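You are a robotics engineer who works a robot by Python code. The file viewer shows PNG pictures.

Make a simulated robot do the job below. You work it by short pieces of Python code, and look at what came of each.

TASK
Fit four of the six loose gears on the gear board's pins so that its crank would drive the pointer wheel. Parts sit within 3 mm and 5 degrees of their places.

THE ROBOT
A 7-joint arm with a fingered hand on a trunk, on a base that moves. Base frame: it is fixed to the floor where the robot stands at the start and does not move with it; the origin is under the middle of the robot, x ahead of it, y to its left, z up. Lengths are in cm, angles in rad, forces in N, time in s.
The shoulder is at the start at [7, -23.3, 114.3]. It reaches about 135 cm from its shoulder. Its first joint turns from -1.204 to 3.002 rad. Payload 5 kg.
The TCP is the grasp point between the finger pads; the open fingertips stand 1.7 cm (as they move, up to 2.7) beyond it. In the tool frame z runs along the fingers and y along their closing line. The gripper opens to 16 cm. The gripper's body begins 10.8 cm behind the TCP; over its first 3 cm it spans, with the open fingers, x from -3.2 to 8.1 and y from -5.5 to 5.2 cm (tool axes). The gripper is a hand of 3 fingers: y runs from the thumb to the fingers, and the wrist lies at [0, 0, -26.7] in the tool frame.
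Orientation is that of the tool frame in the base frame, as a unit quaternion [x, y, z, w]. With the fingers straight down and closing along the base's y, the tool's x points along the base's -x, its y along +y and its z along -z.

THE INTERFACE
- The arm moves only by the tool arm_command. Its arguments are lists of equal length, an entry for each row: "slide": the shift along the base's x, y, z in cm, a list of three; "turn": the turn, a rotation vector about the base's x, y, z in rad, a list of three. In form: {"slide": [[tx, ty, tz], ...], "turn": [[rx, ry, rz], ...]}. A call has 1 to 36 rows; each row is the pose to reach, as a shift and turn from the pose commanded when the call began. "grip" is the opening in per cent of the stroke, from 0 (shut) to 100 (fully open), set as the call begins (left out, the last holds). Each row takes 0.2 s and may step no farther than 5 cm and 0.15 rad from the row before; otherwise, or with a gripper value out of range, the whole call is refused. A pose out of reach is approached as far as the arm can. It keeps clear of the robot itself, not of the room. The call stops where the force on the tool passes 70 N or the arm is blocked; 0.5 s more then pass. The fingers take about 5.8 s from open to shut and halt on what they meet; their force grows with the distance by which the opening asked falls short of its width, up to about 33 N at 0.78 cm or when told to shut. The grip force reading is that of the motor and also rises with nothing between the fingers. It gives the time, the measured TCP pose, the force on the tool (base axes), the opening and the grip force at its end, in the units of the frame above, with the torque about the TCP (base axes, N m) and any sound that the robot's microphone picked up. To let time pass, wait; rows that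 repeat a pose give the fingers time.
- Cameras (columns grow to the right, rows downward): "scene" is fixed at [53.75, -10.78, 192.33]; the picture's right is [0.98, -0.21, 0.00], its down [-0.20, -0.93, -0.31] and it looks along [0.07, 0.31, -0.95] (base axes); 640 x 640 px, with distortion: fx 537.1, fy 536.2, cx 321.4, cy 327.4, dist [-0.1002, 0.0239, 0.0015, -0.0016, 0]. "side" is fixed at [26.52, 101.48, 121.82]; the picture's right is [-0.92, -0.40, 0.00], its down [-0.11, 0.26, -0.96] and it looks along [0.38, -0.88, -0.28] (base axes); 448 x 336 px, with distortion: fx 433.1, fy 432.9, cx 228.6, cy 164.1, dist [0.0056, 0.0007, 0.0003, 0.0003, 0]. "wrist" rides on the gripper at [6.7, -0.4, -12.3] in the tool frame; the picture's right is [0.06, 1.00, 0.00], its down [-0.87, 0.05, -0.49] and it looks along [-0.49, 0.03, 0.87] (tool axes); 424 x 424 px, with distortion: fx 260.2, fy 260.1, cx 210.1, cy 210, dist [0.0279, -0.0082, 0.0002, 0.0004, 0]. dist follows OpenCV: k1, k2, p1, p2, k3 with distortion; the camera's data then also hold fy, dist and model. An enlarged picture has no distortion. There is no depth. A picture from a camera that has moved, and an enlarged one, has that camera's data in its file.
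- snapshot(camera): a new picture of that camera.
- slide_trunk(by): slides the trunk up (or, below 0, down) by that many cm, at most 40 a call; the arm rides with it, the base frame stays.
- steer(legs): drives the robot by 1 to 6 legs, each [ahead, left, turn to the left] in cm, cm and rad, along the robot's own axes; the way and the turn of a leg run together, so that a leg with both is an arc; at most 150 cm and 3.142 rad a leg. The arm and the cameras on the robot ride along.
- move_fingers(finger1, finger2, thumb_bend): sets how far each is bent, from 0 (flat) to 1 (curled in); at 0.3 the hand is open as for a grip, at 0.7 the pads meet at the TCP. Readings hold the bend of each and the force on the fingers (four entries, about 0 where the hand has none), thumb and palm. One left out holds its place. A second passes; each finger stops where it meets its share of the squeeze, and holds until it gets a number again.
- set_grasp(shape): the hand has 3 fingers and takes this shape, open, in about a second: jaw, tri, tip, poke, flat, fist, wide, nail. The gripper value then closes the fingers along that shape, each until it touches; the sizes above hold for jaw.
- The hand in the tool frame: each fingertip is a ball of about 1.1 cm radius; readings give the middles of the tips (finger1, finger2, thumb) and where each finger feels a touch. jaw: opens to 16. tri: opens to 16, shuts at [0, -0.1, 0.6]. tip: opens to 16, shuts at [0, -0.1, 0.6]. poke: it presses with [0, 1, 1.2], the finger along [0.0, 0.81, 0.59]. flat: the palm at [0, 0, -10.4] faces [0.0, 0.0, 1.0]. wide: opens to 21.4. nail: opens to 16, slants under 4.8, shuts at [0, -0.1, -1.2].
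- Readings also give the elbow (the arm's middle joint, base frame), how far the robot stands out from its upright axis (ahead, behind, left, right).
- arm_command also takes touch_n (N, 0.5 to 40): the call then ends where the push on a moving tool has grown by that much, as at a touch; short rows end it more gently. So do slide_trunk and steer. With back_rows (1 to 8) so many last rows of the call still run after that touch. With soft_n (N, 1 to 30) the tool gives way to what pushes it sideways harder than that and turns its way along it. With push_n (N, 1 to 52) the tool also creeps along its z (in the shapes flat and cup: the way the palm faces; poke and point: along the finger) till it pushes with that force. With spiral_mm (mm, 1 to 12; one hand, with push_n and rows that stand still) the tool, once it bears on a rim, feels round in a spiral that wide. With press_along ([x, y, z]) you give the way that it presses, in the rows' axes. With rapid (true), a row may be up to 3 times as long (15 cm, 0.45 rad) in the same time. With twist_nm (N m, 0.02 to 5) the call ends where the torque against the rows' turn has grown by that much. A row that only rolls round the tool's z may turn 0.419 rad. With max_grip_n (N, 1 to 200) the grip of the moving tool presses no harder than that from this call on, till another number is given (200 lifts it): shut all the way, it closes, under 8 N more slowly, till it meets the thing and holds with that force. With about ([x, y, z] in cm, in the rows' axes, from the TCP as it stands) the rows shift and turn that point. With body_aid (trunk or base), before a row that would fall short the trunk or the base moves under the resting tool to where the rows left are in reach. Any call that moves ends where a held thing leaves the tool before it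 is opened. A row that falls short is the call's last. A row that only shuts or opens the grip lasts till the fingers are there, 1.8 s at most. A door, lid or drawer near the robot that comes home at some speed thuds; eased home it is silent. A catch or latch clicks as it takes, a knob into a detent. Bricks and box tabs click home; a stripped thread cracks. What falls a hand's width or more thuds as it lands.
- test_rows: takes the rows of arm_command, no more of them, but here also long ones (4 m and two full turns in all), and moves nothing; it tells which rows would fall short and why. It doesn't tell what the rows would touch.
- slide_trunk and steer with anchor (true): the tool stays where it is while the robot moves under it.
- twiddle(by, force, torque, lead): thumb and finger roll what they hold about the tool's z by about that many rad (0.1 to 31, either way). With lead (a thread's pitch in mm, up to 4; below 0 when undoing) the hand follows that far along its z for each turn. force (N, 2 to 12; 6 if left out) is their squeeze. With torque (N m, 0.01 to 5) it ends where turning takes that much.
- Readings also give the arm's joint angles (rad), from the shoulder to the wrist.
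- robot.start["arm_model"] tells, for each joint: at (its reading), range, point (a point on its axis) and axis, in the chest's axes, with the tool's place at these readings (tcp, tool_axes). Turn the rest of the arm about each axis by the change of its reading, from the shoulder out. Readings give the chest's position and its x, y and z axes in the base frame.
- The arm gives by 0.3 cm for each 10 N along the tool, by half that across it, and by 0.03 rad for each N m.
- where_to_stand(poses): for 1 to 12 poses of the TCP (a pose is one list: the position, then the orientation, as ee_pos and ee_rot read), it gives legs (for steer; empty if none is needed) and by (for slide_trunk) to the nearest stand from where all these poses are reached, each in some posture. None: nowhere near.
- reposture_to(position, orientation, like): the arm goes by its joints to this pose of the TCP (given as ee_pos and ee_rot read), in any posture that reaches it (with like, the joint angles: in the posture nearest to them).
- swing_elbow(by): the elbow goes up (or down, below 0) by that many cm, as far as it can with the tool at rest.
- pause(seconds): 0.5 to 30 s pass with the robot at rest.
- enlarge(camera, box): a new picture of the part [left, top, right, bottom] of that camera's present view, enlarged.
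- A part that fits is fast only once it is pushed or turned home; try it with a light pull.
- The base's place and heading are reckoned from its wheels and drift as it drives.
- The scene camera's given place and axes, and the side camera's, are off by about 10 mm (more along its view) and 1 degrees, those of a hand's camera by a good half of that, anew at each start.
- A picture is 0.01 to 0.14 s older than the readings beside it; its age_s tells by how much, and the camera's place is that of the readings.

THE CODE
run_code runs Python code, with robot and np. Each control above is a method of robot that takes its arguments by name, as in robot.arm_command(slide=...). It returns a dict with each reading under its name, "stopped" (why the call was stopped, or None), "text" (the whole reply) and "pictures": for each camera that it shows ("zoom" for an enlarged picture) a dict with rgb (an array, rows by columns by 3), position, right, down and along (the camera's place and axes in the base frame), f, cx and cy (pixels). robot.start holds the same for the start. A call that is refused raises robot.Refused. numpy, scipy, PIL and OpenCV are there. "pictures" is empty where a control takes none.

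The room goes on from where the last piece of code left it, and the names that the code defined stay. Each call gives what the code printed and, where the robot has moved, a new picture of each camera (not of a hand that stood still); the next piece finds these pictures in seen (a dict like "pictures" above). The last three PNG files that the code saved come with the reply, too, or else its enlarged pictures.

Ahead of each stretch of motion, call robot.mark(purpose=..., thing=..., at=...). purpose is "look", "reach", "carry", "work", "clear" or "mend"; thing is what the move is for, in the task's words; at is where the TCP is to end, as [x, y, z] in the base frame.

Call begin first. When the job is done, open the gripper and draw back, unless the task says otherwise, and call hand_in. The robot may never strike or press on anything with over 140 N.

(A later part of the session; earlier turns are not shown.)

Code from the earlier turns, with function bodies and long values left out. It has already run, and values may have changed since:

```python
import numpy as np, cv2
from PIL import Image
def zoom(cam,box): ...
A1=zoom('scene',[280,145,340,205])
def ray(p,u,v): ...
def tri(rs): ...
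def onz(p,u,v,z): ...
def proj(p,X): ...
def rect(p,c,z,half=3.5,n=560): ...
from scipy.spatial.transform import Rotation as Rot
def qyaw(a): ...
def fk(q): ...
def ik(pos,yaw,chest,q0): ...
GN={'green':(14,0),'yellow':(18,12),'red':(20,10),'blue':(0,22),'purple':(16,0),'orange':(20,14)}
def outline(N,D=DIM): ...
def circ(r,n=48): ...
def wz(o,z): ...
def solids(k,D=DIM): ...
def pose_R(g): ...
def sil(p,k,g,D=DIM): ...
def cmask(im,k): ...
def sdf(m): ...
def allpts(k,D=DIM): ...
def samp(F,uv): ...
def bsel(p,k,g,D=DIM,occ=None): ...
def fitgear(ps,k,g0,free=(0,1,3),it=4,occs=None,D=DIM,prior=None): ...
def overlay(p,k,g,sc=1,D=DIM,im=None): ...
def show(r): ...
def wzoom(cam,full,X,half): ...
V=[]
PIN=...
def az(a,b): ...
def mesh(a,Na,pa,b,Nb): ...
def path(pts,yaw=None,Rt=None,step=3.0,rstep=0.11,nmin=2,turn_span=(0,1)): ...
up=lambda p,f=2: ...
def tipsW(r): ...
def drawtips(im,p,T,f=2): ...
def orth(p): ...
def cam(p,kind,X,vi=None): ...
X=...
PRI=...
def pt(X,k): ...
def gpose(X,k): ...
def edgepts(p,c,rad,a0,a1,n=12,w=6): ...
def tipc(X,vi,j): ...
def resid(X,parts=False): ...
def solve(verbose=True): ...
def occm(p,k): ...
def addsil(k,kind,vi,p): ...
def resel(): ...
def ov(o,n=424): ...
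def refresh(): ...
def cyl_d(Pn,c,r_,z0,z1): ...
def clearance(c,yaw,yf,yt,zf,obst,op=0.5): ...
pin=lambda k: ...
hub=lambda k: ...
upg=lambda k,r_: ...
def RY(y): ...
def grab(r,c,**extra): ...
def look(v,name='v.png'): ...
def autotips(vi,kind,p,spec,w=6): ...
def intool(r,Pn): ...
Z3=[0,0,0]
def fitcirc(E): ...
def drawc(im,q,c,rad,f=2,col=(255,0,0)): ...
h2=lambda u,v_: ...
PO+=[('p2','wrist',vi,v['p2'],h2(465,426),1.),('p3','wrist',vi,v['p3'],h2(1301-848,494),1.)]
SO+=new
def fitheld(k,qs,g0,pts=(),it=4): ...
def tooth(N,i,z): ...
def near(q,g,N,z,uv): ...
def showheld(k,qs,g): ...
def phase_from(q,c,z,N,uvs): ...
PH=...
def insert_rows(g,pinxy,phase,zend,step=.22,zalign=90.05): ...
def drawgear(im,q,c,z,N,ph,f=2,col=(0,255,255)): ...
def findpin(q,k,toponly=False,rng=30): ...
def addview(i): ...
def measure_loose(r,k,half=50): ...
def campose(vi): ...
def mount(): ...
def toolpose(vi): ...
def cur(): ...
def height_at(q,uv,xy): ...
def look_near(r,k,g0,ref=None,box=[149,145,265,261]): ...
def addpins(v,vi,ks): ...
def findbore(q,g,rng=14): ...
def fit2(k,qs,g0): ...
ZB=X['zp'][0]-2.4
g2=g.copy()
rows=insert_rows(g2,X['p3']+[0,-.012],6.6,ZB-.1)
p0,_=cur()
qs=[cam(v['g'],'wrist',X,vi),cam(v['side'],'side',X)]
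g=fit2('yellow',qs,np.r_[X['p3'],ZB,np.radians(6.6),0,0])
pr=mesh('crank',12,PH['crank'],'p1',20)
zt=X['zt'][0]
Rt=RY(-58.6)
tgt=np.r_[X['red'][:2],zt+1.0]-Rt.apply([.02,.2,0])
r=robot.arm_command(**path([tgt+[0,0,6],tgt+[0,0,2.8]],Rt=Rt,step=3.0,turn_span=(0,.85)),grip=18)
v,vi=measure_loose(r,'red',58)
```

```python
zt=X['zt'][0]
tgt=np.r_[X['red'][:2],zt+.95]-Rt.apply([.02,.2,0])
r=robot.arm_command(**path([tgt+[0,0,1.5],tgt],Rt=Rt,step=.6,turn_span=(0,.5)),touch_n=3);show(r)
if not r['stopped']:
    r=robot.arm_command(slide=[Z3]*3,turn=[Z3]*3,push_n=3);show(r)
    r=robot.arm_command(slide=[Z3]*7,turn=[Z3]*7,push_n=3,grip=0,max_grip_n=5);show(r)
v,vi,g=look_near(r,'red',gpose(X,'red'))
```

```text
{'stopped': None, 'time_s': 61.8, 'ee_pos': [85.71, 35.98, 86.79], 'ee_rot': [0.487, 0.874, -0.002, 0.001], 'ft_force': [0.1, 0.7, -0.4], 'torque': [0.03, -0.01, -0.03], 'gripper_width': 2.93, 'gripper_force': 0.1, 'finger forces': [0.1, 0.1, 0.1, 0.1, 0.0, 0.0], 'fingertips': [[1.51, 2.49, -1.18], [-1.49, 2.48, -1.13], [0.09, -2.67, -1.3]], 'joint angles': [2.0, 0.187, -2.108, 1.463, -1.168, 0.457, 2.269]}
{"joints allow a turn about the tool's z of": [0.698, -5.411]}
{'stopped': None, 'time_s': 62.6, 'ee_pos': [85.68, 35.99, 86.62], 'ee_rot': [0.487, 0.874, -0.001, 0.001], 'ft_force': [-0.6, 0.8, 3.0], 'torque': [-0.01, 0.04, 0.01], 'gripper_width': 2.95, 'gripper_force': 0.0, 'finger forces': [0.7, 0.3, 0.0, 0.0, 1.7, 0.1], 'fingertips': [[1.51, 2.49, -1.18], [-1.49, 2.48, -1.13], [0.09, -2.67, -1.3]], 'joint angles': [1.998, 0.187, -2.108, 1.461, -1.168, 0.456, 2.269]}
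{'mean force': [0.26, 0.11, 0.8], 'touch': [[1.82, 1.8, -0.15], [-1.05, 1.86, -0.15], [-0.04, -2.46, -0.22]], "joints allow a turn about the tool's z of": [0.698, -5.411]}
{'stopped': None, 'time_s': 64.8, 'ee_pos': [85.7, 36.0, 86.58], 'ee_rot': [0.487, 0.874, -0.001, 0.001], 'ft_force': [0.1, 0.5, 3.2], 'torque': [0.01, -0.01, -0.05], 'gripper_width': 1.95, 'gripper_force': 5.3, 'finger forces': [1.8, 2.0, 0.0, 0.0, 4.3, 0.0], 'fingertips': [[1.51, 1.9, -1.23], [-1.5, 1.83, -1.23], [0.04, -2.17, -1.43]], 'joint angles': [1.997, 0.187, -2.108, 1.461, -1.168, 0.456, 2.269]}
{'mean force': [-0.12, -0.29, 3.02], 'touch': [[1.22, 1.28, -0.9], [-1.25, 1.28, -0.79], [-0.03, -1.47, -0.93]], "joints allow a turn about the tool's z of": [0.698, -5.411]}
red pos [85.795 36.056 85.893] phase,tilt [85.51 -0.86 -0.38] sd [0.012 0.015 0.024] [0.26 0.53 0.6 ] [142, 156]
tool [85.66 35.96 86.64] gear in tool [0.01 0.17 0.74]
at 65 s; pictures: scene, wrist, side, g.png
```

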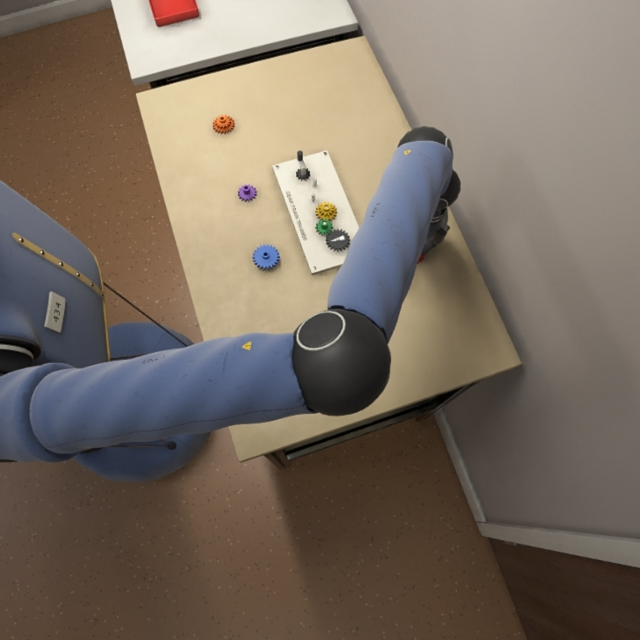

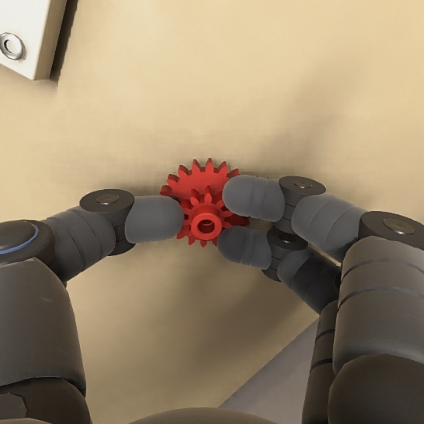

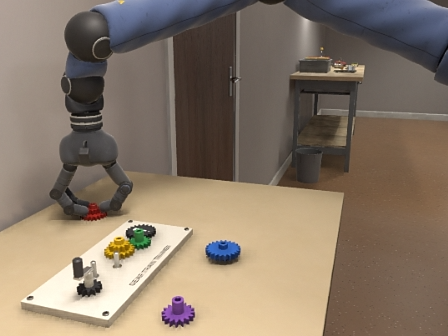

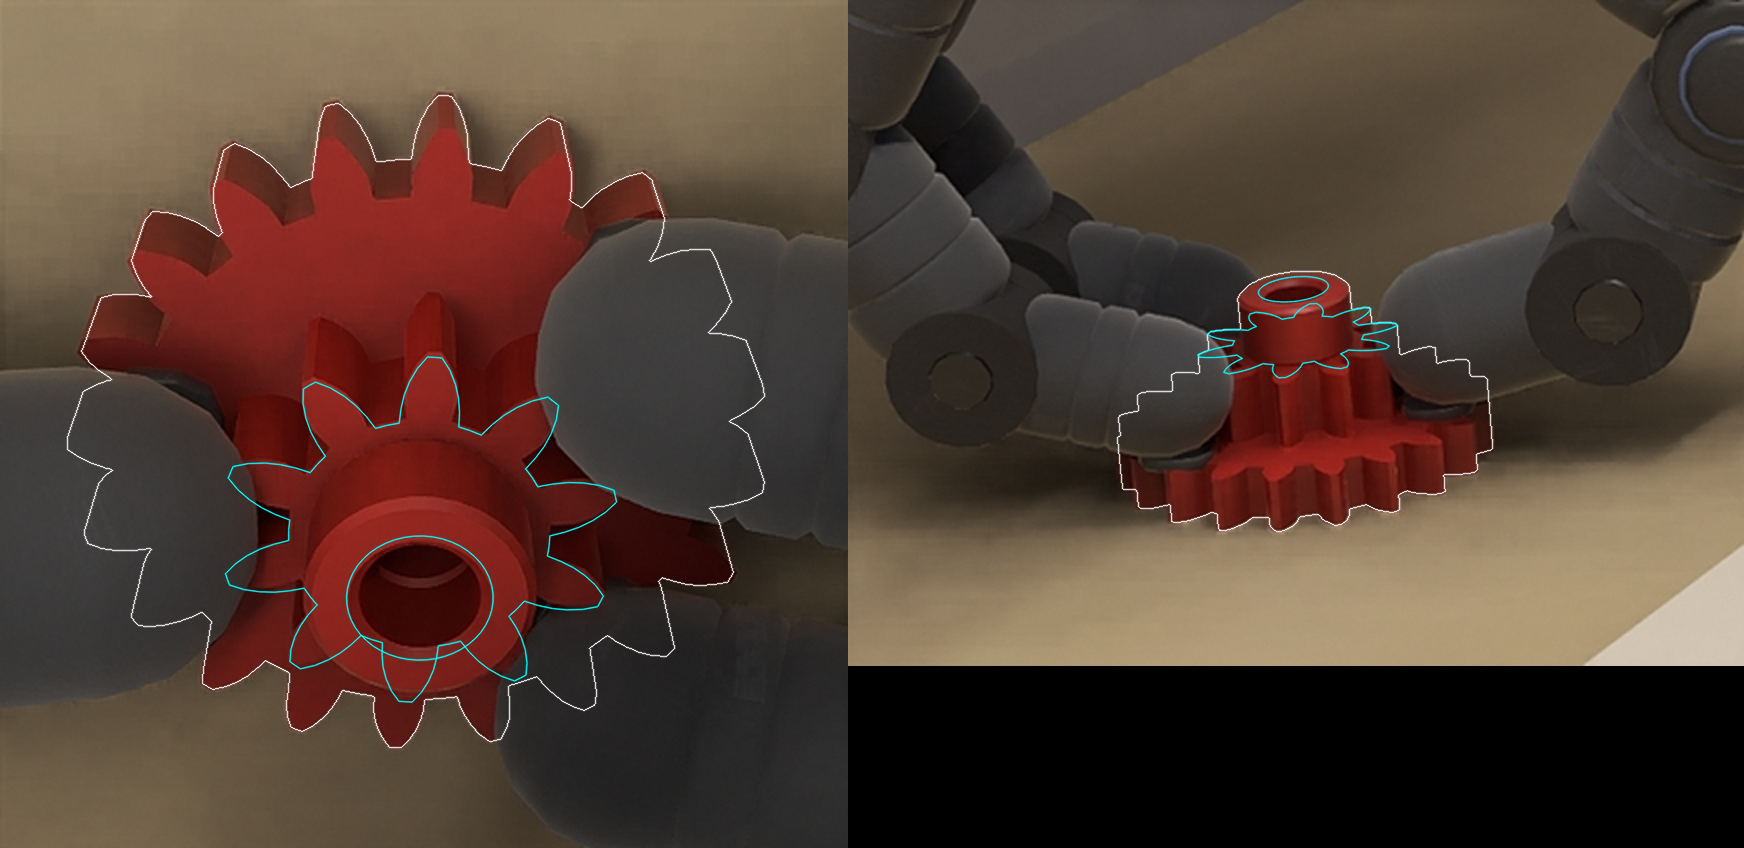

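```python
yaw=-70.3;p0,_=cur()
tgt=np.r_[X['p1'],91.3]-RY(yaw).apply([.01,.17,0])
robot.mark(purpose='carry',thing='red gear',at=[*tgt[:2].round(2).tolist(),88.0])
rows=path([[p0[0],p0[1],93],tgt+[0,0,2.2],tgt],yaw=yaw,step=2.4,turn_span=(.1,.9))
print(robot.test_rows(**rows)['text'])
r=robot.arm_command(**rows);show(r)
v=grab(r,np.r_[X['p1'],90.6]);vi=len(V)-1;v['g']=zoom('wrist',[149,145,265,261]);look(v)
```

```text
every row is in reach
fingertips at the last pose, as now bent (base frame): [[69.1, 58.6, 92.4], [70.1, 55.8, 92.4], [65.8, 55.8, 92.6]]
{'stopped': None, 'time_s': 69.1, 'ee_pos': [67.62, 56.57, 91.18], 'ee_rot': [0.576, 0.818, -0.001, -0.001], 'ft_force': [0.4, 0.2, -0.8], 'torque': [0.01, -0.01, -0.03], 'gripper_width': 1.91, 'gripper_force': 4.8, 'finger forces': [1.3, 1.5, 0.1, 0.0, 2.7, 0.0], 'fingertips': [[1.51, 1.9, -1.23], [-1.5, 1.83, -1.23], [0.03, -2.19, -1.32]], 'joint angles': [2.018, -0.01, -1.85, 1.648, -1.253, 0.421, 2.887]}
{'touch': [[1.2, 1.13, -1.11], [-1.25, 1.15, -1.1], [-0.03, -1.22, -1.11]], "joints allow a turn about the tool's z of": [0.175, -4.189]}
at 69 s; pictures: scene, wrist, side, v.png
```

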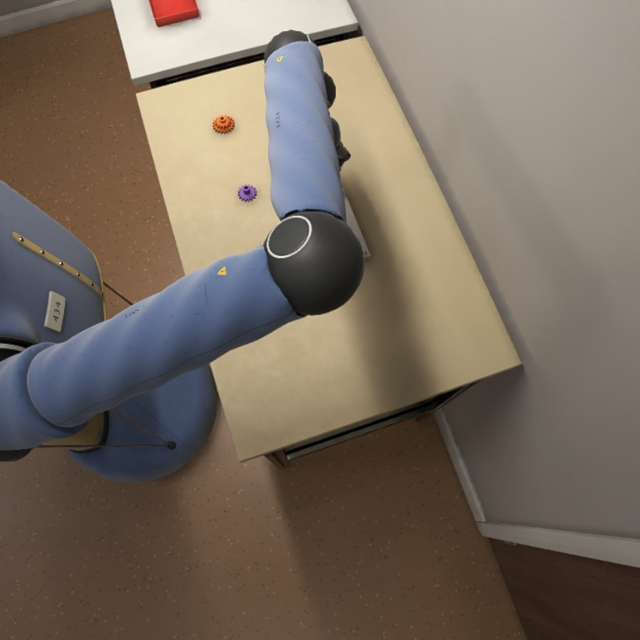

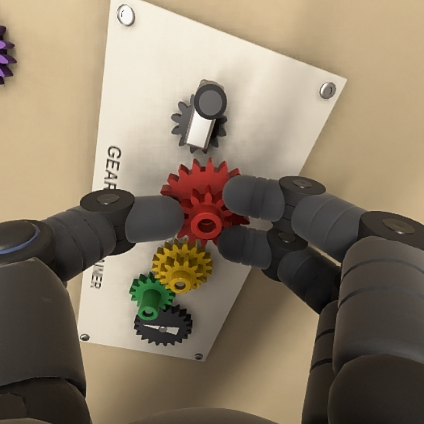

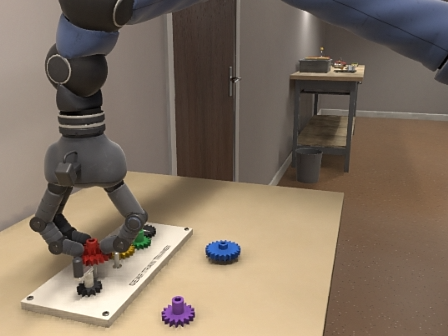

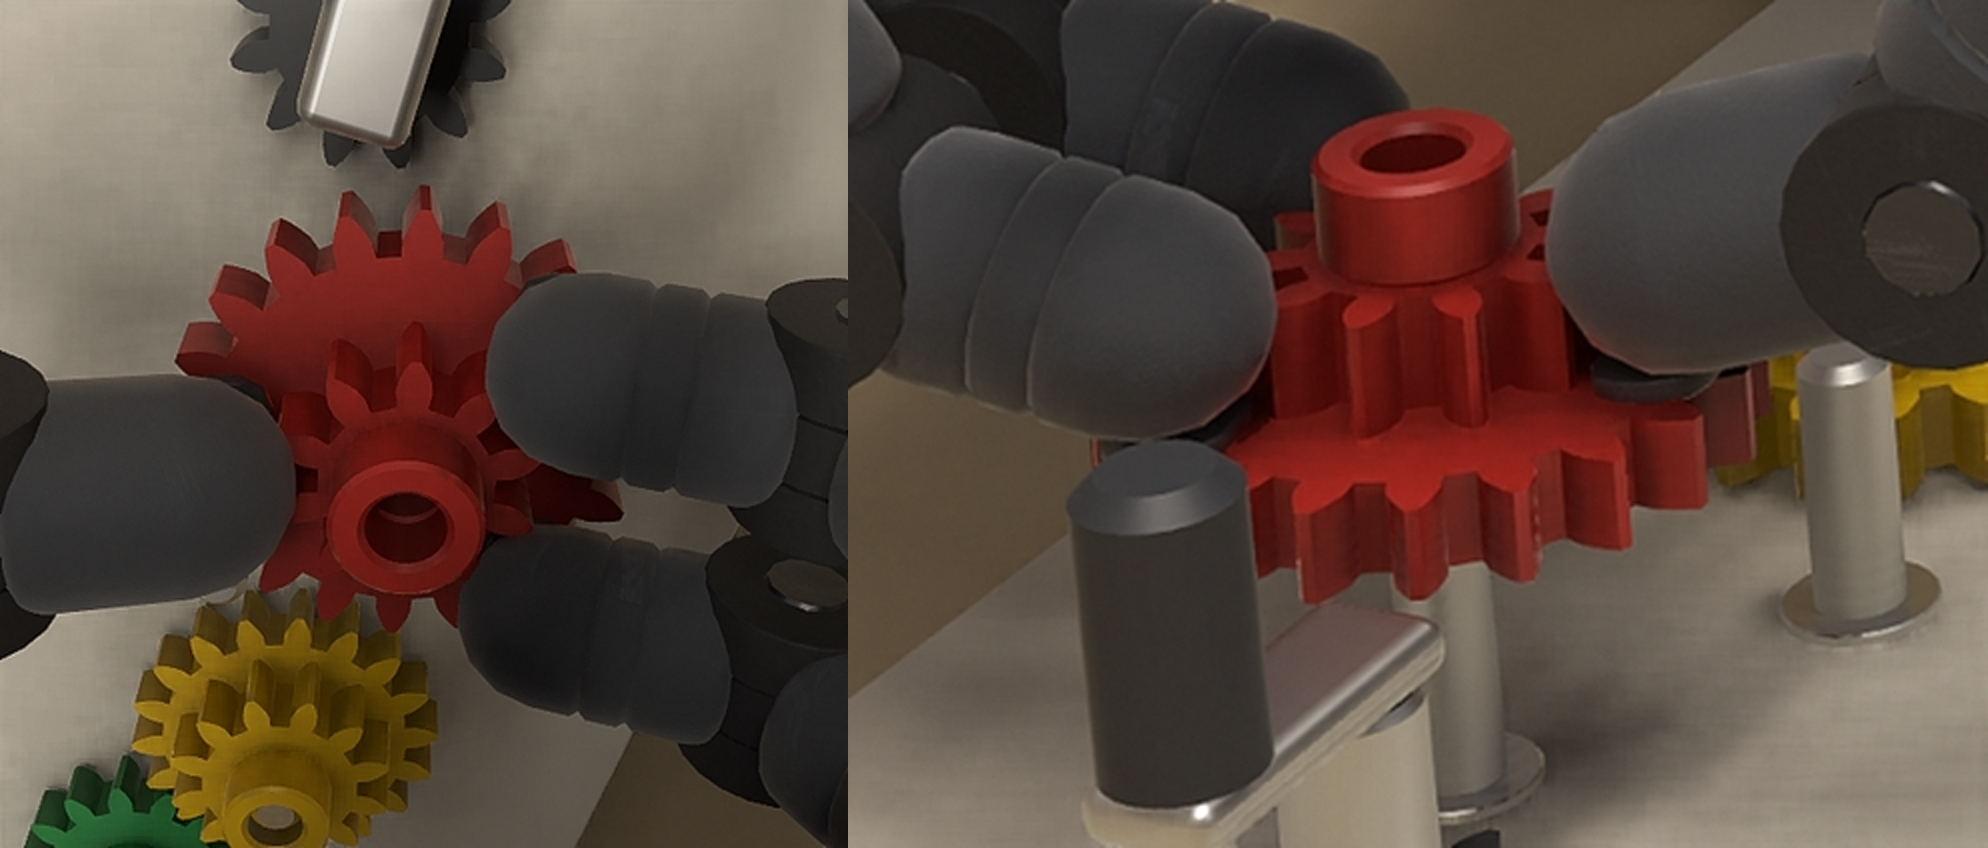

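```python
_cm=cmask
def cmask(im,k): return _cm(im,k.split('@')[0])
def gpose(X,k):
    if '@' in k: return np.r_[X[k.split('@')[1][:2]],X['zp']-2.4,X[k],0,0]
    return np.r_[X[k][:2],X['zt'],X[k][2],0,0]
def addplaced(v,vi,k,p_,half=40):
    n='%s@%s_%d'%(k,p_,vi);GN[n]=GN[k];X[n]=np.array([np.radians(PH[k])]);PRI[n]=(X[n].copy(),np.array([.2]))
    v[n]=wzoom('wrist',cam(v['full'],'wrist',X,vi),pt(X,p_)-[0,0,1.5],half);addsil(n,'wrist',vi,v[n]);return n
ny=addplaced(v,vi,'yellow','p3');ng=addplaced(v,vi,'green','p4',35)
for _ in range(3): resel();solve(False)
print(X['n%d'%vi].round(3),np.degrees(X[ny]),np.degrees(X[ng]),SO[-1]['err'],SO[-2]['err'])
qf=cam(v['full'],'wrist',X,vi);ims=[]
for k in ('s1','s2'):
    v[k]=wzoom('wrist',qf,pt(X,k),35);q=cam(v[k],'wrist',X,vi);ims.append(drawc(up(q,1),q,pt(X,k),.22,1));print(k,proj(q,pt(X,k)))
refresh();v['crank']=wzoom('wrist',qf,PIN['crank'],40);q=cam(v['crank'],'wrist',X,vi)
Image.fromarray(np.hstack([np.vstack(ims),drawgear(up(q),q,PIN['crank'],X['zp'][0]-1.6,12,PH['crank'])])).save('c.png')
```

```text
[ 0.037 -0.003 -0.004  0.    -0.     0.   ] [5.73972484] [-11.42743833] 1.38 0.71
s1 [[213.86877996  77.13310011]]
s2 [[213.73589228 209.53818032]]
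at 69 s; pictures: c.png
```

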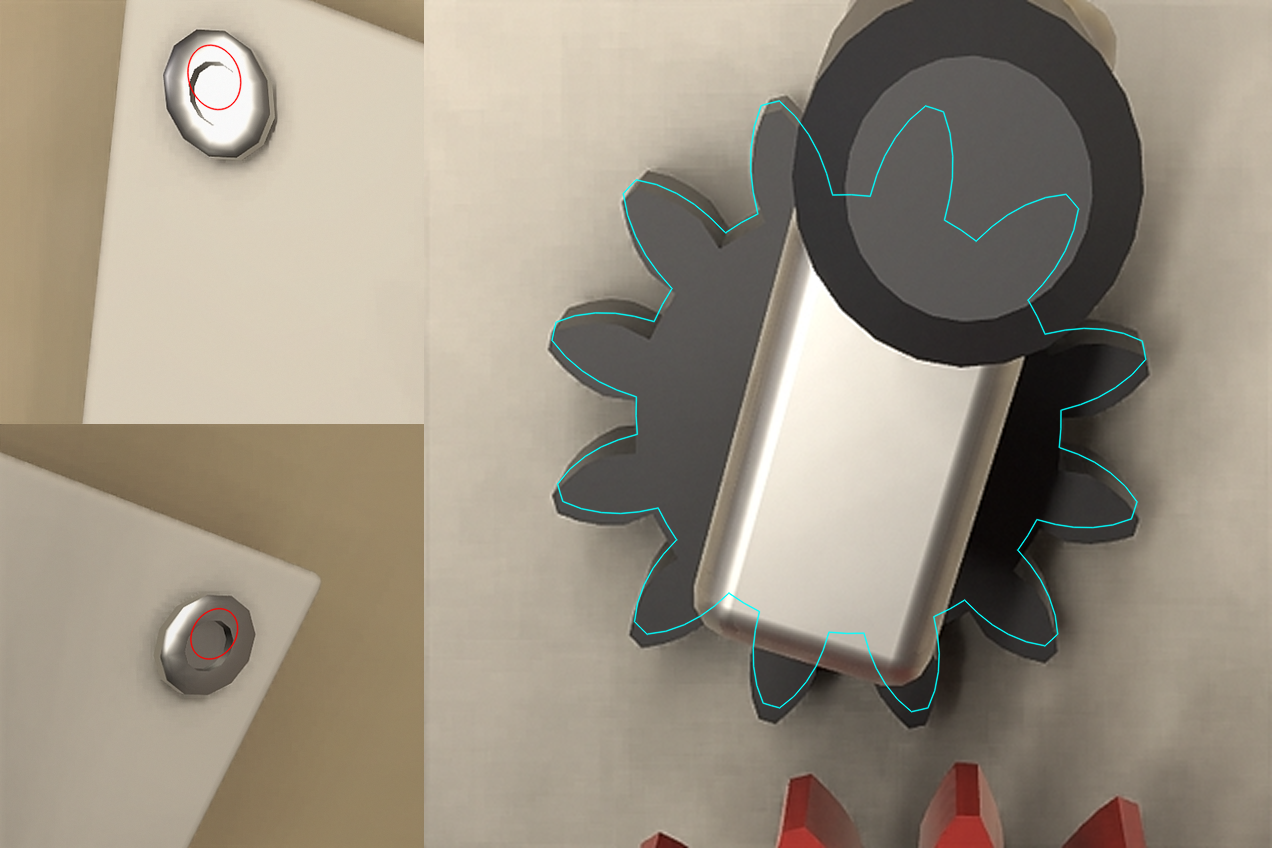

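```python
_pt=pt
def pt(X,k): return np.r_[X[k],X['zp']-1.6] if k=='crank' else _pt(X,k)
X['crank']=PIN['crank'][:2].copy()
uvc=proj(q,np.r_[PIN['crank'][:2],X['zp'][0]-1.6])[0]+[-1,5.5]
PO+=[('s1','wrist',vi,v['s1'],np.array([215.5,93.5]),2),('s2','wrist',vi,v['s2'],np.array([209,221.]),2),('crank','wrist',vi,v['crank'],uvc,1.),('crank','scene',None,A1,np.array([247.7,300.3]),1.)]
for _ in range(3): resel();solve(False)
def refresh():
    for k in ('p1','p2','p3','p4','ptr','crank'): PIN[k]=pt(X,k)
refresh();print(X['n%d'%vi].round(3),[(n,x.round(1).tolist()) for n,x in resid(X,True) if n[0]=='pt' and (n[3]==vi or n[1] in('crank','p1'))],SO[-1]['err'],SO[-2]['err'])
qs=[cam(v['g'],'wrist',X,vi),cam(v['side'],'side',X)]
g=fit2('red',qs,np.r_[X['p1'],90.5,np.radians(1.5),0,0])
print('pin',X['p1'],X['zp'],'target',mesh('crank',12,PH['crank'],'p1',20),np.linalg.norm(X['crank']-X['p1']))
im=overlay(qs[1],'red',g,3);drawc(im,qs[1],pt(X,'p1')-[0,0,1],.4,3,(0,255,0));drawc(im,qs[1],pt(X,'p1')-[0,0,2.4],.7,3,(0,255,0));drawc(im,qs[1],np.r_[g[:2],X['zp']-1.3],.4,3,(0,0,255));Image.fromarray(im).save('s.png')
```

```text
[ 0.026  0.042  0.037 -0.    -0.     0.   ] [(('pt', 'p1', 'scene', None), [-0.1, -0.3]), (('pt', 'p1', 'side', None), [-0.2, 0.4]), (('pt', 'p1', 'wrist', 15), [-0.2, 0.1]), (('pt', 'p1', 'wrist', 17), [0.1, -0.0]), (('pt', 's1', 'wrist', 20), [0.0, -0.1]), (('pt', 's2', 'wrist', 20), [-0.2, -0.1]), (('pt', 'crank', 'wrist', 20), [0.2, -0.2]), (('pt', 'crank', 'scene', None), [-0.0, 0.7])] 1.69 0.94
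red pos [67.851 56.759 90.444] phase,tilt [ 1.63  0.29 -0.16] sd [0.01  0.016 0.023] [0.25 0.48 0.54] [141, 105]
red pos [67.849 56.762 90.448] phase,tilt [ 1.61  0.08 -0.07] sd [0.01  0.015 0.02 ] [0.24 0.36 0.35] [138, 105]
pin [68.00075709 56.67682287] [89.6607107] target 1.433033139513256 4.026230930888674
at 69 s; pictures: g.png, s.png
```

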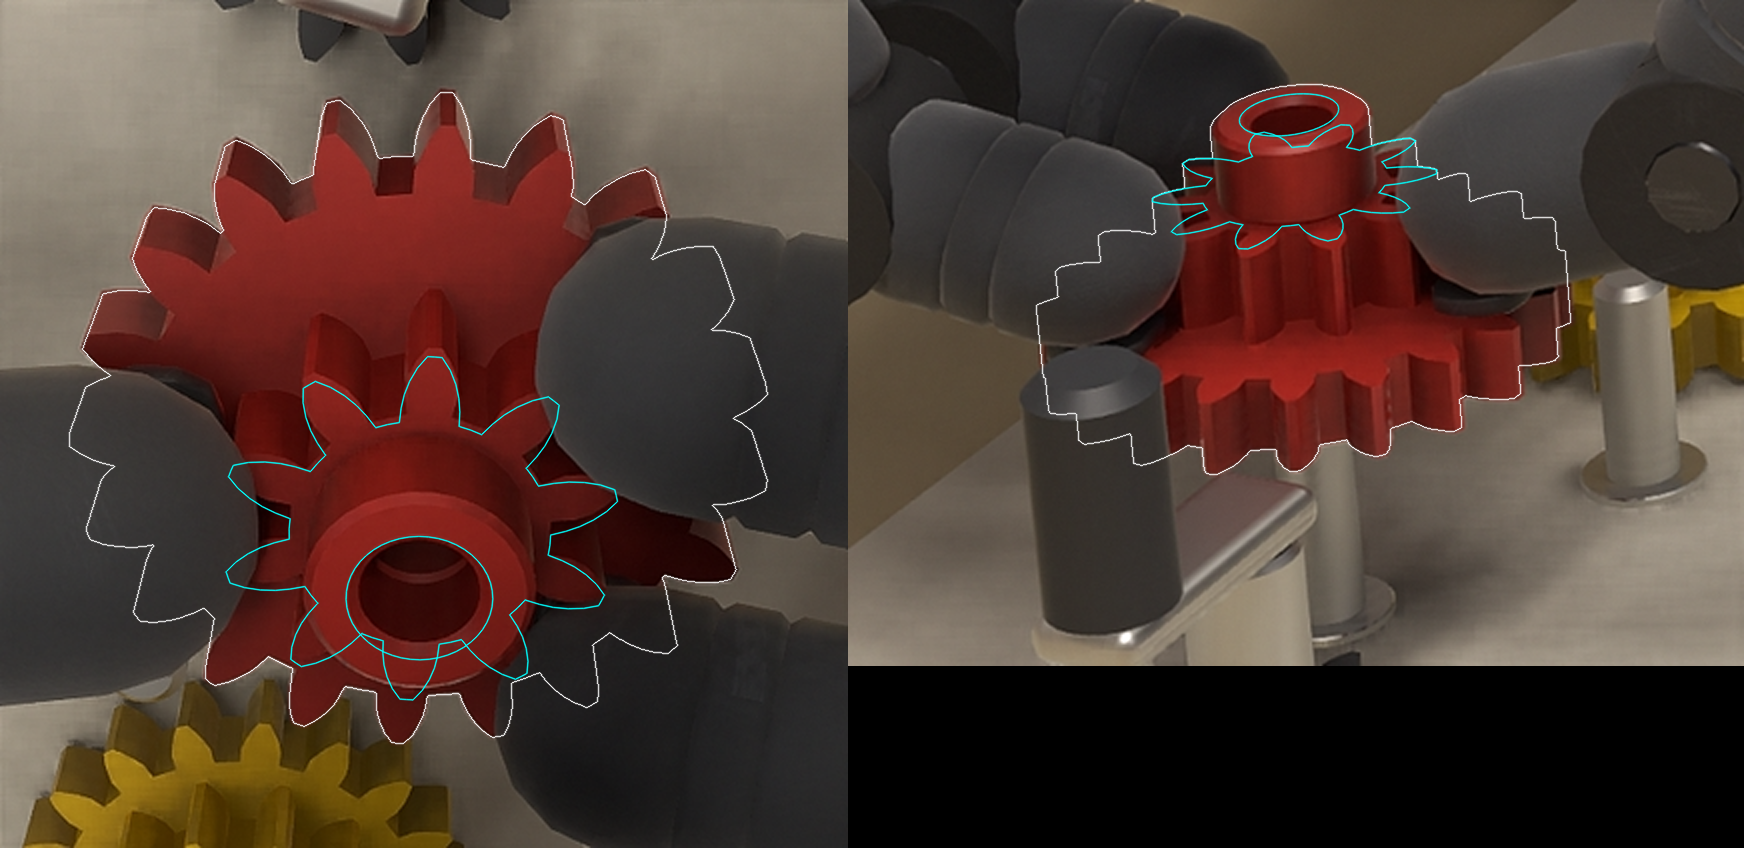

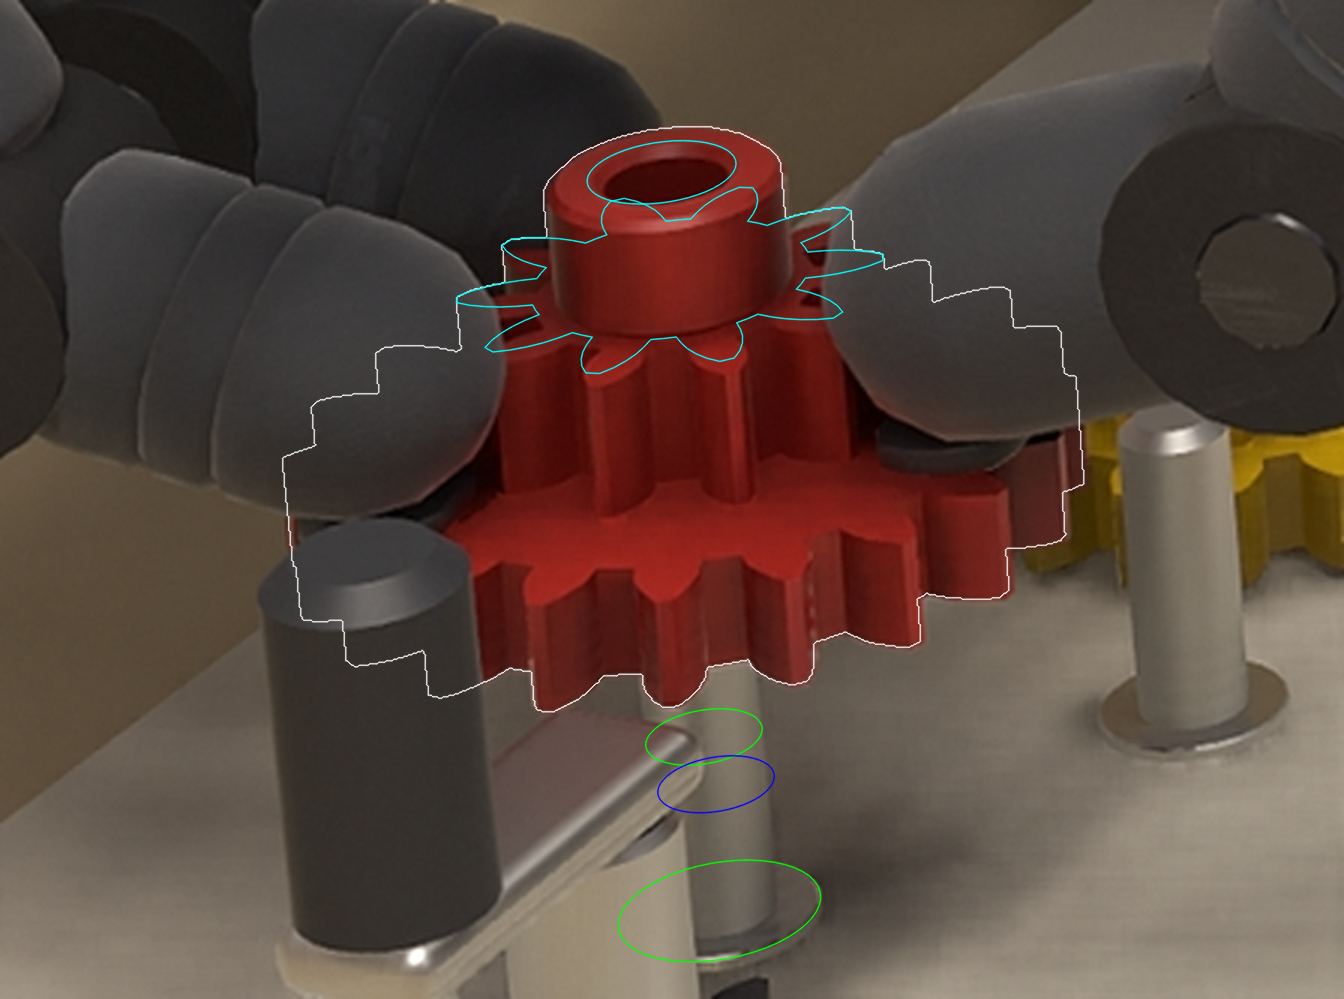

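```python
ZB=X['zp'][0]-2.4
rows=insert_rows(g,X['p1']+[0,.01],1.6,ZB-.1);print(len(rows['slide']),rows['slide'][-1],rows['turn'][-1],rows['about'])
r=robot.arm_command(**rows,touch_n=3.5);show(r)
v=grab(r,np.r_[X['p1'],89]);vi=len(V)-1;v['g']=zoom('wrist',[149,145,265,261]);look(v)
```

```text
17 [0.1514, -0.075, -3.2875] [-0.00141, 0.00128, -0.00013] [0.16, 0.105, -0.739]
{'stopped': "stopped in row 17: the force on the tool changed by as much as was asked; the commanded pose now lies on the row's line, as far along as the tool got", 'time_s': 73.3, 'ee_pos': [67.97, 56.57, 87.9], 'ee_rot': [0.576, 0.818, 0.0, -0.001], 'ft_force': [-1.5, 0.6, 1.9], 'torque': [-0.03, -0.01, -0.01], 'gripper_width': 1.9, 'gripper_force': 4.4, 'finger forces': [1.5, 1.3, 0.1, 0.1, 4.6, 0.0], 'fingertips': [[1.51, 1.9, -1.23], [-1.5, 1.83, -1.23], [0.03, -2.19, -1.32]], 'joint angles': [1.984, -0.014, -1.876, 1.649, -1.227, 0.384, 2.892]}
{'touch': [[1.16, 1.07, -1.12], [-1.16, 1.16, -1.14], [0.05, -1.24, -0.97]], "joints allow a turn about the tool's z of": [0.175, -4.189], 'stopped in row 17': "the force on the tool changed by as much as was asked; the commanded pose now lies on the row's line, as far along as the tool got"}
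at 73 s; pictures: scene, wrist, side, v.png
```

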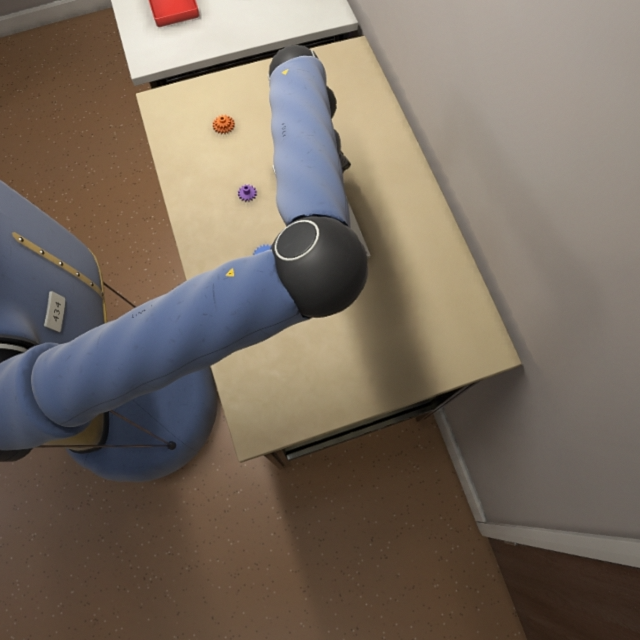

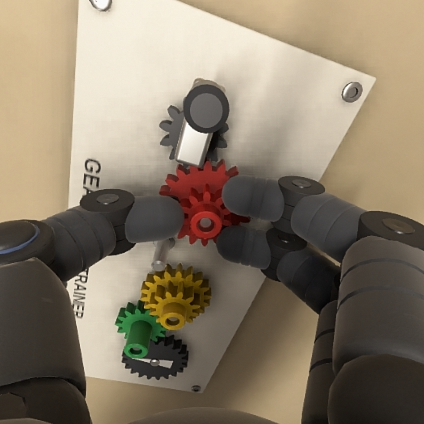

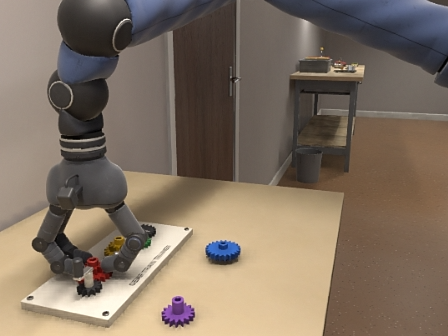

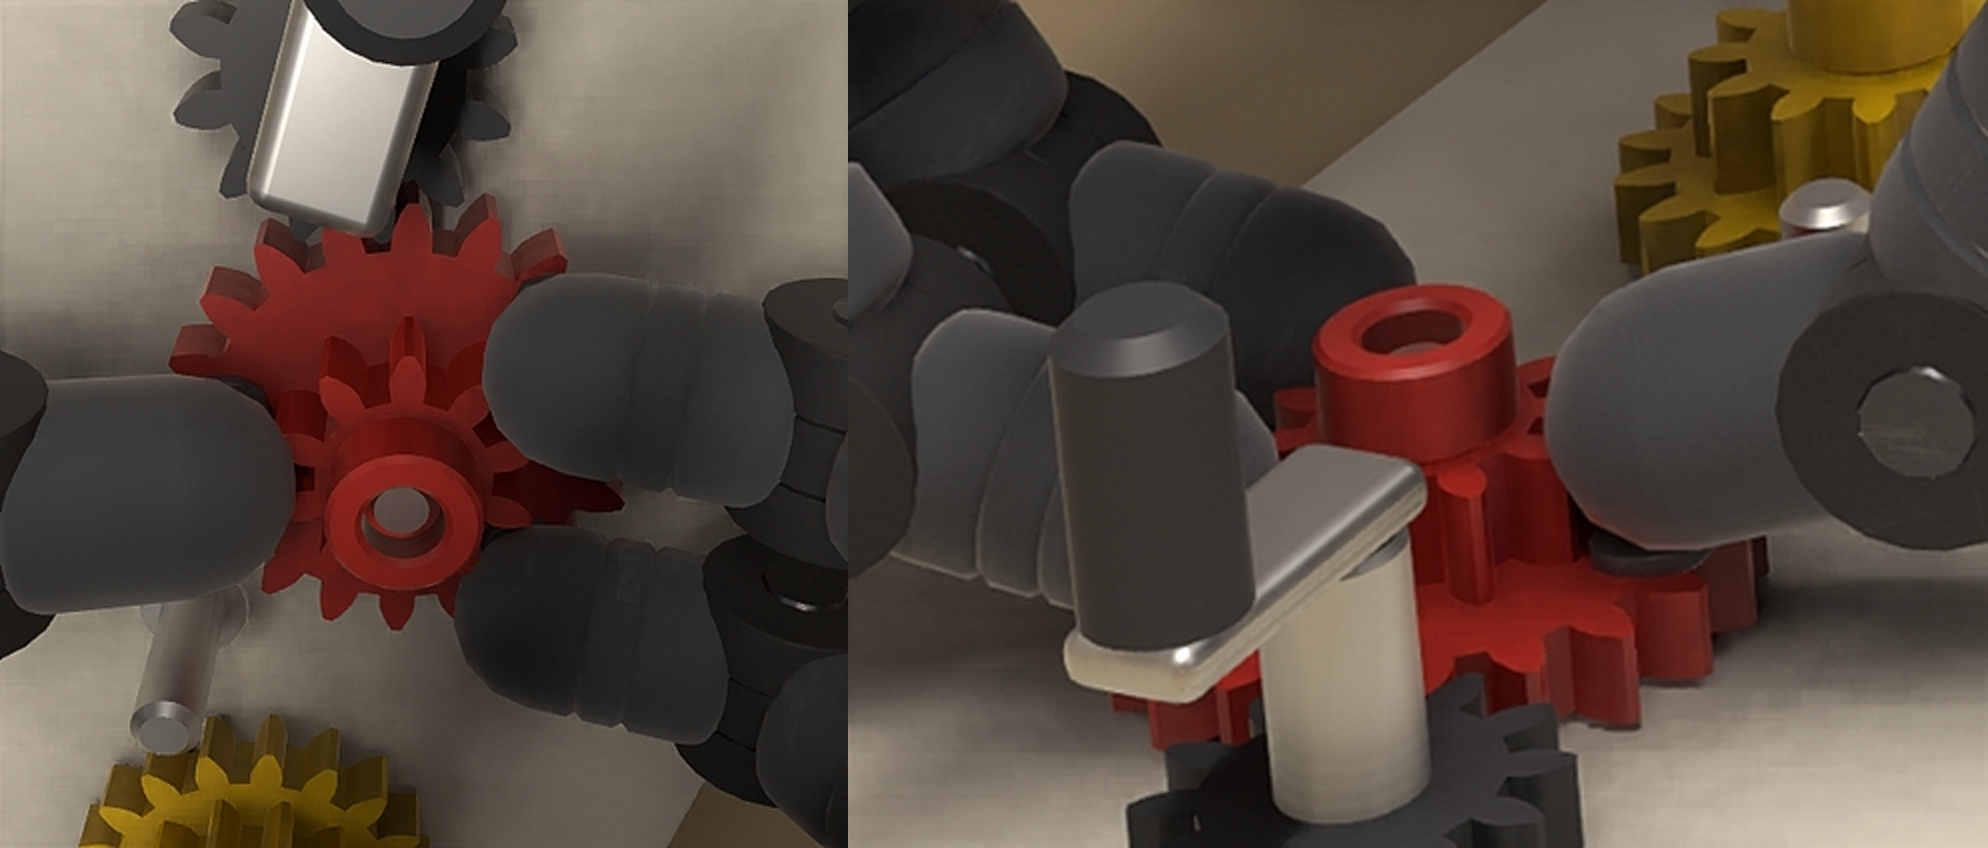

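```python
p0,_=cur()
robot.mark(purpose='clear',thing='red gear',at=(p0+[0,0,7.5]).round(2).tolist())
r=robot.arm_command(slide=[[0,0,z] for z in (.05,.1,.15,.4,1.1,2.4,4.0,5.6,6.8,7.5)],turn=[Z3]*10,grip=22);show(r)
v=grab(r,np.r_[X['p1'],88.5]);vi=len(V)-1
PH['red']=2.5
addpins(v,vi,('p2',));solve(False)
nr=addplaced(v,vi,'red','p1',46);ny=addplaced(v,vi,'yellow','p3');ng=addplaced(v,vi,'green','p4',35)
for _ in range(3): resel();solve(False)
refresh()
for k,n in (('red',nr),('yellow',ny),('green',ng)): PH[k]=float(np.degrees(X[n][0]))
print(PH,[o['err'] for o in SO[-3:]],X['n%d'%vi].round(3))
print('blue from yellow',mesh('p3',12,PH['yellow'],'p2',22),'from red',mesh('p1',10,PH['red'],'p2',22),'blue now',X['blue'],np.degrees(X['blue'][2]))
Image.fromarray(np.hstack([ov(o,600) for o in SO[-3:]])).save('o.png')
```

```text
{'stopped': None, 'time_s': 76.6, 'ee_pos': [67.99, 56.41, 95.38], 'ee_rot': [0.576, 0.818, 0.0, -0.002], 'ft_force': [-0.2, 0.2, 0.8], 'torque': [0.0, 0.01, -0.03], 'gripper_width': 3.51, 'gripper_force': 0.1, 'finger forces': [0.0, 0.0, 0.0, 0.0, 0.2, 0.0], 'fingertips': [[1.53, 2.8, -1.11], [-1.49, 2.82, -1.27], [-0.02, -2.94, -1.35]], 'joint angles': [2.061, -0.003, -1.827, 1.63, -1.281, 0.473, 2.864]}
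{"joints allow a turn about the tool's z of": [0.175, -4.363]}
p2 [-11.5  -3. ]
{'ptr': np.float64(2.1376209634611953), 'crank': np.float64(7.203054647342905), 'green': -11.370263876357535, 'yellow': 5.862046803905802, 'red': 4.007504491889619} [np.float64(0.7), np.float64(0.92), np.float64(1.16)] [ 0.099  0.021  0.021  0.    -0.001  0.001]
blue from yellow 13.14525012823793 from red 12.497699740515813 blue now [53.81524193 41.23954192  1.54523905] 88.53567594450783
at 77 s; pictures: scene, wrist, side, o.png
```

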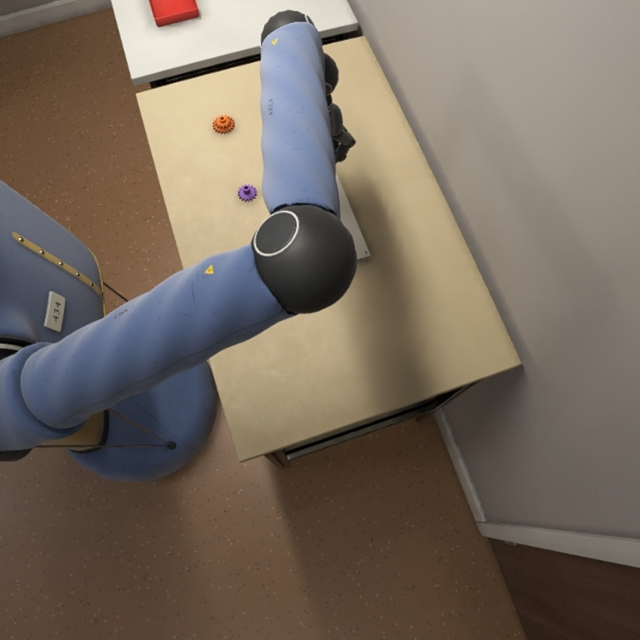

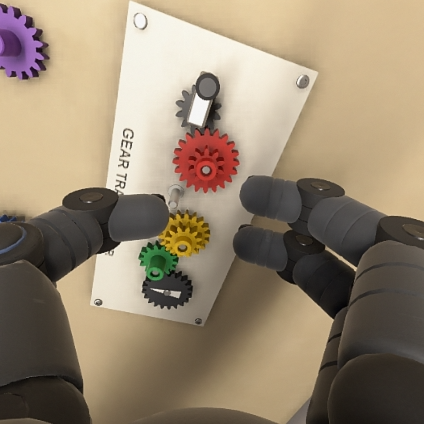

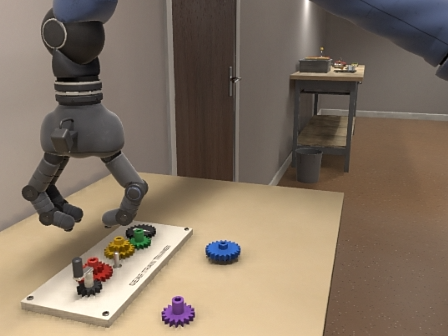

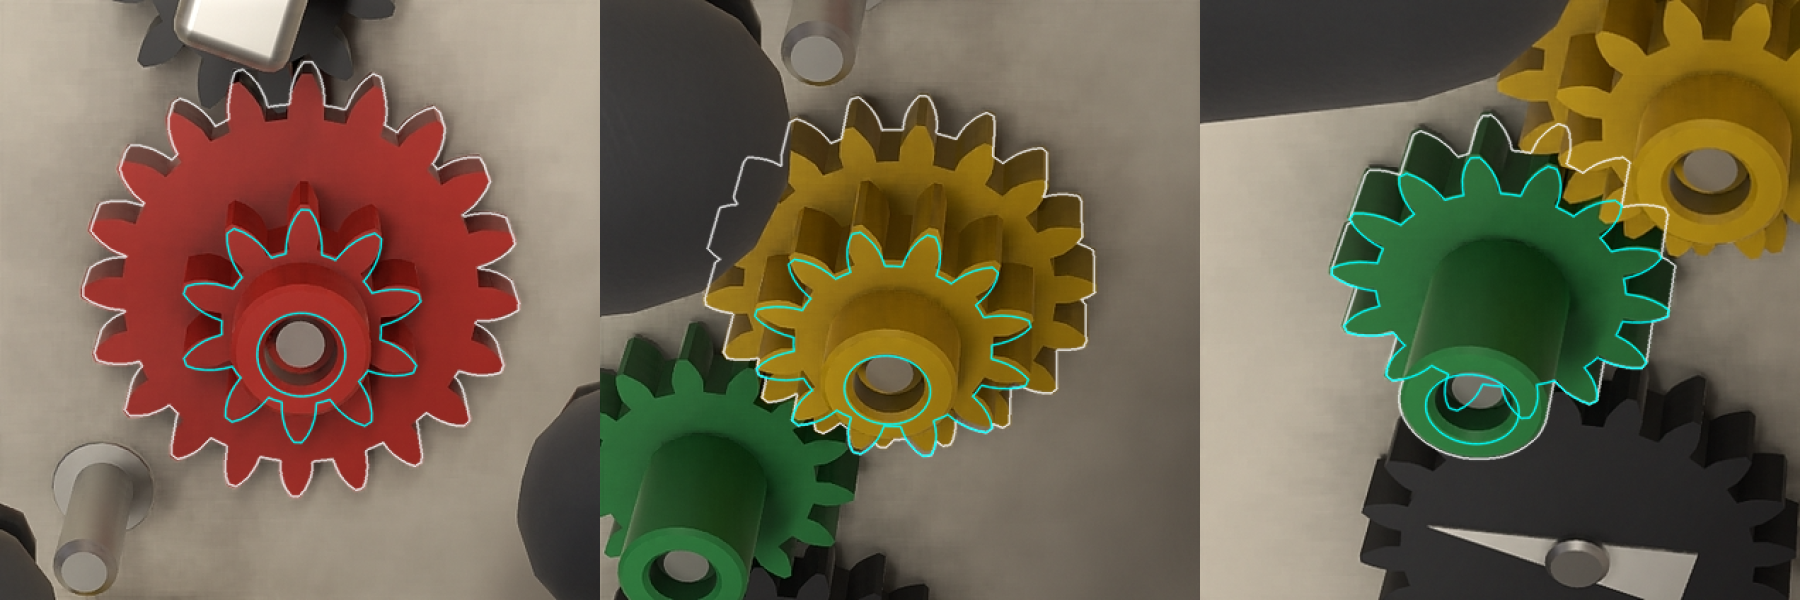

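```python
zt=X['zt'][0];Rt=RY(39.45)*Rot.from_rotvec([np.radians(-.8),0,0])
tgt=np.r_[X['blue'][:2],zt+1.52]-Rt.apply([0,.09,.57])
robot.mark(purpose='reach',thing='blue gear',at=tgt.round(2).tolist())
rows=path([tgt+[0,0,7],tgt+[0,0,3.2]],Rt=Rt,step=3.0,rstep=.125,turn_span=(0,.95))
print(len(rows['slide']),robot.test_rows(**rows)['text'])
r=robot.set_grasp(shape='jaw');show(r)
r=robot.arm_command(**rows,grip=42);show(r)
v,vi=measure_loose(r,'blue',62);print(cur()[0],tgt)
```

```text
21 every row is in reach
fingertips at the last pose, as now bent (base frame): [[51.0, 42.4, 92.4], [53.3, 44.3, 92.5], [55.8, 38.9, 92.5]]
{'stopped': None, 'time_s': 77.5, 'ee_pos': [67.99, 56.43, 95.37], 'ee_rot': [0.576, 0.818, 0.0, -0.001], 'ft_force': [0.4, 0.4, -1.0], 'torque': [-0.01, 0.0, -0.01], 'gripper_width': 15.84, 'gripper_force': 0.1, 'finger forces': [0.1, 0.0, 0.0, 0.0, 0.0, 0.0], 'fingertips': [[1.55, 8.97, 0.78], [-1.47, 9.03, 0.65], [-0.01, -9.12, 0.61]], 'joint angles': [2.061, -0.003, -1.827, 1.628, -1.283, 0.473, 2.862]}
{'stopped': None, 'time_s': 82.2, 'ee_pos': [53.91, 41.3, 91.29], 'ee_rot': [-0.337, 0.941, 0.008, -0.003], 'ft_force': [-0.6, -0.4, 0.0], 'torque': [-0.04, 0.04, 0.03], 'gripper_width': 6.7, 'gripper_force': 0.0, 'finger forces': [0.0, 0.0, 0.1, 0.1, 0.1, 0.1], 'fingertips': [[1.42, 4.4, 0.67], [-1.5, 4.4, 0.71], [0.0, -4.57, 0.47]], 'joint angles': [2.187, 0.241, -1.941, 2.18, -1.042, 0.377, 1.239]}
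{"joints allow a turn about the tool's z of": [1.745, -4.363]}
noise [-0.05   0.012  0.005  0.     0.     0.   ] blue [53.845 41.248  1.545] zt [85.84981922] err 0.68
[53.9336839  41.26801379 91.21783937] [53.8774796 41.1639072 87.9373913]
at 82 s; pictures: scene, wrist, side, g.png
```

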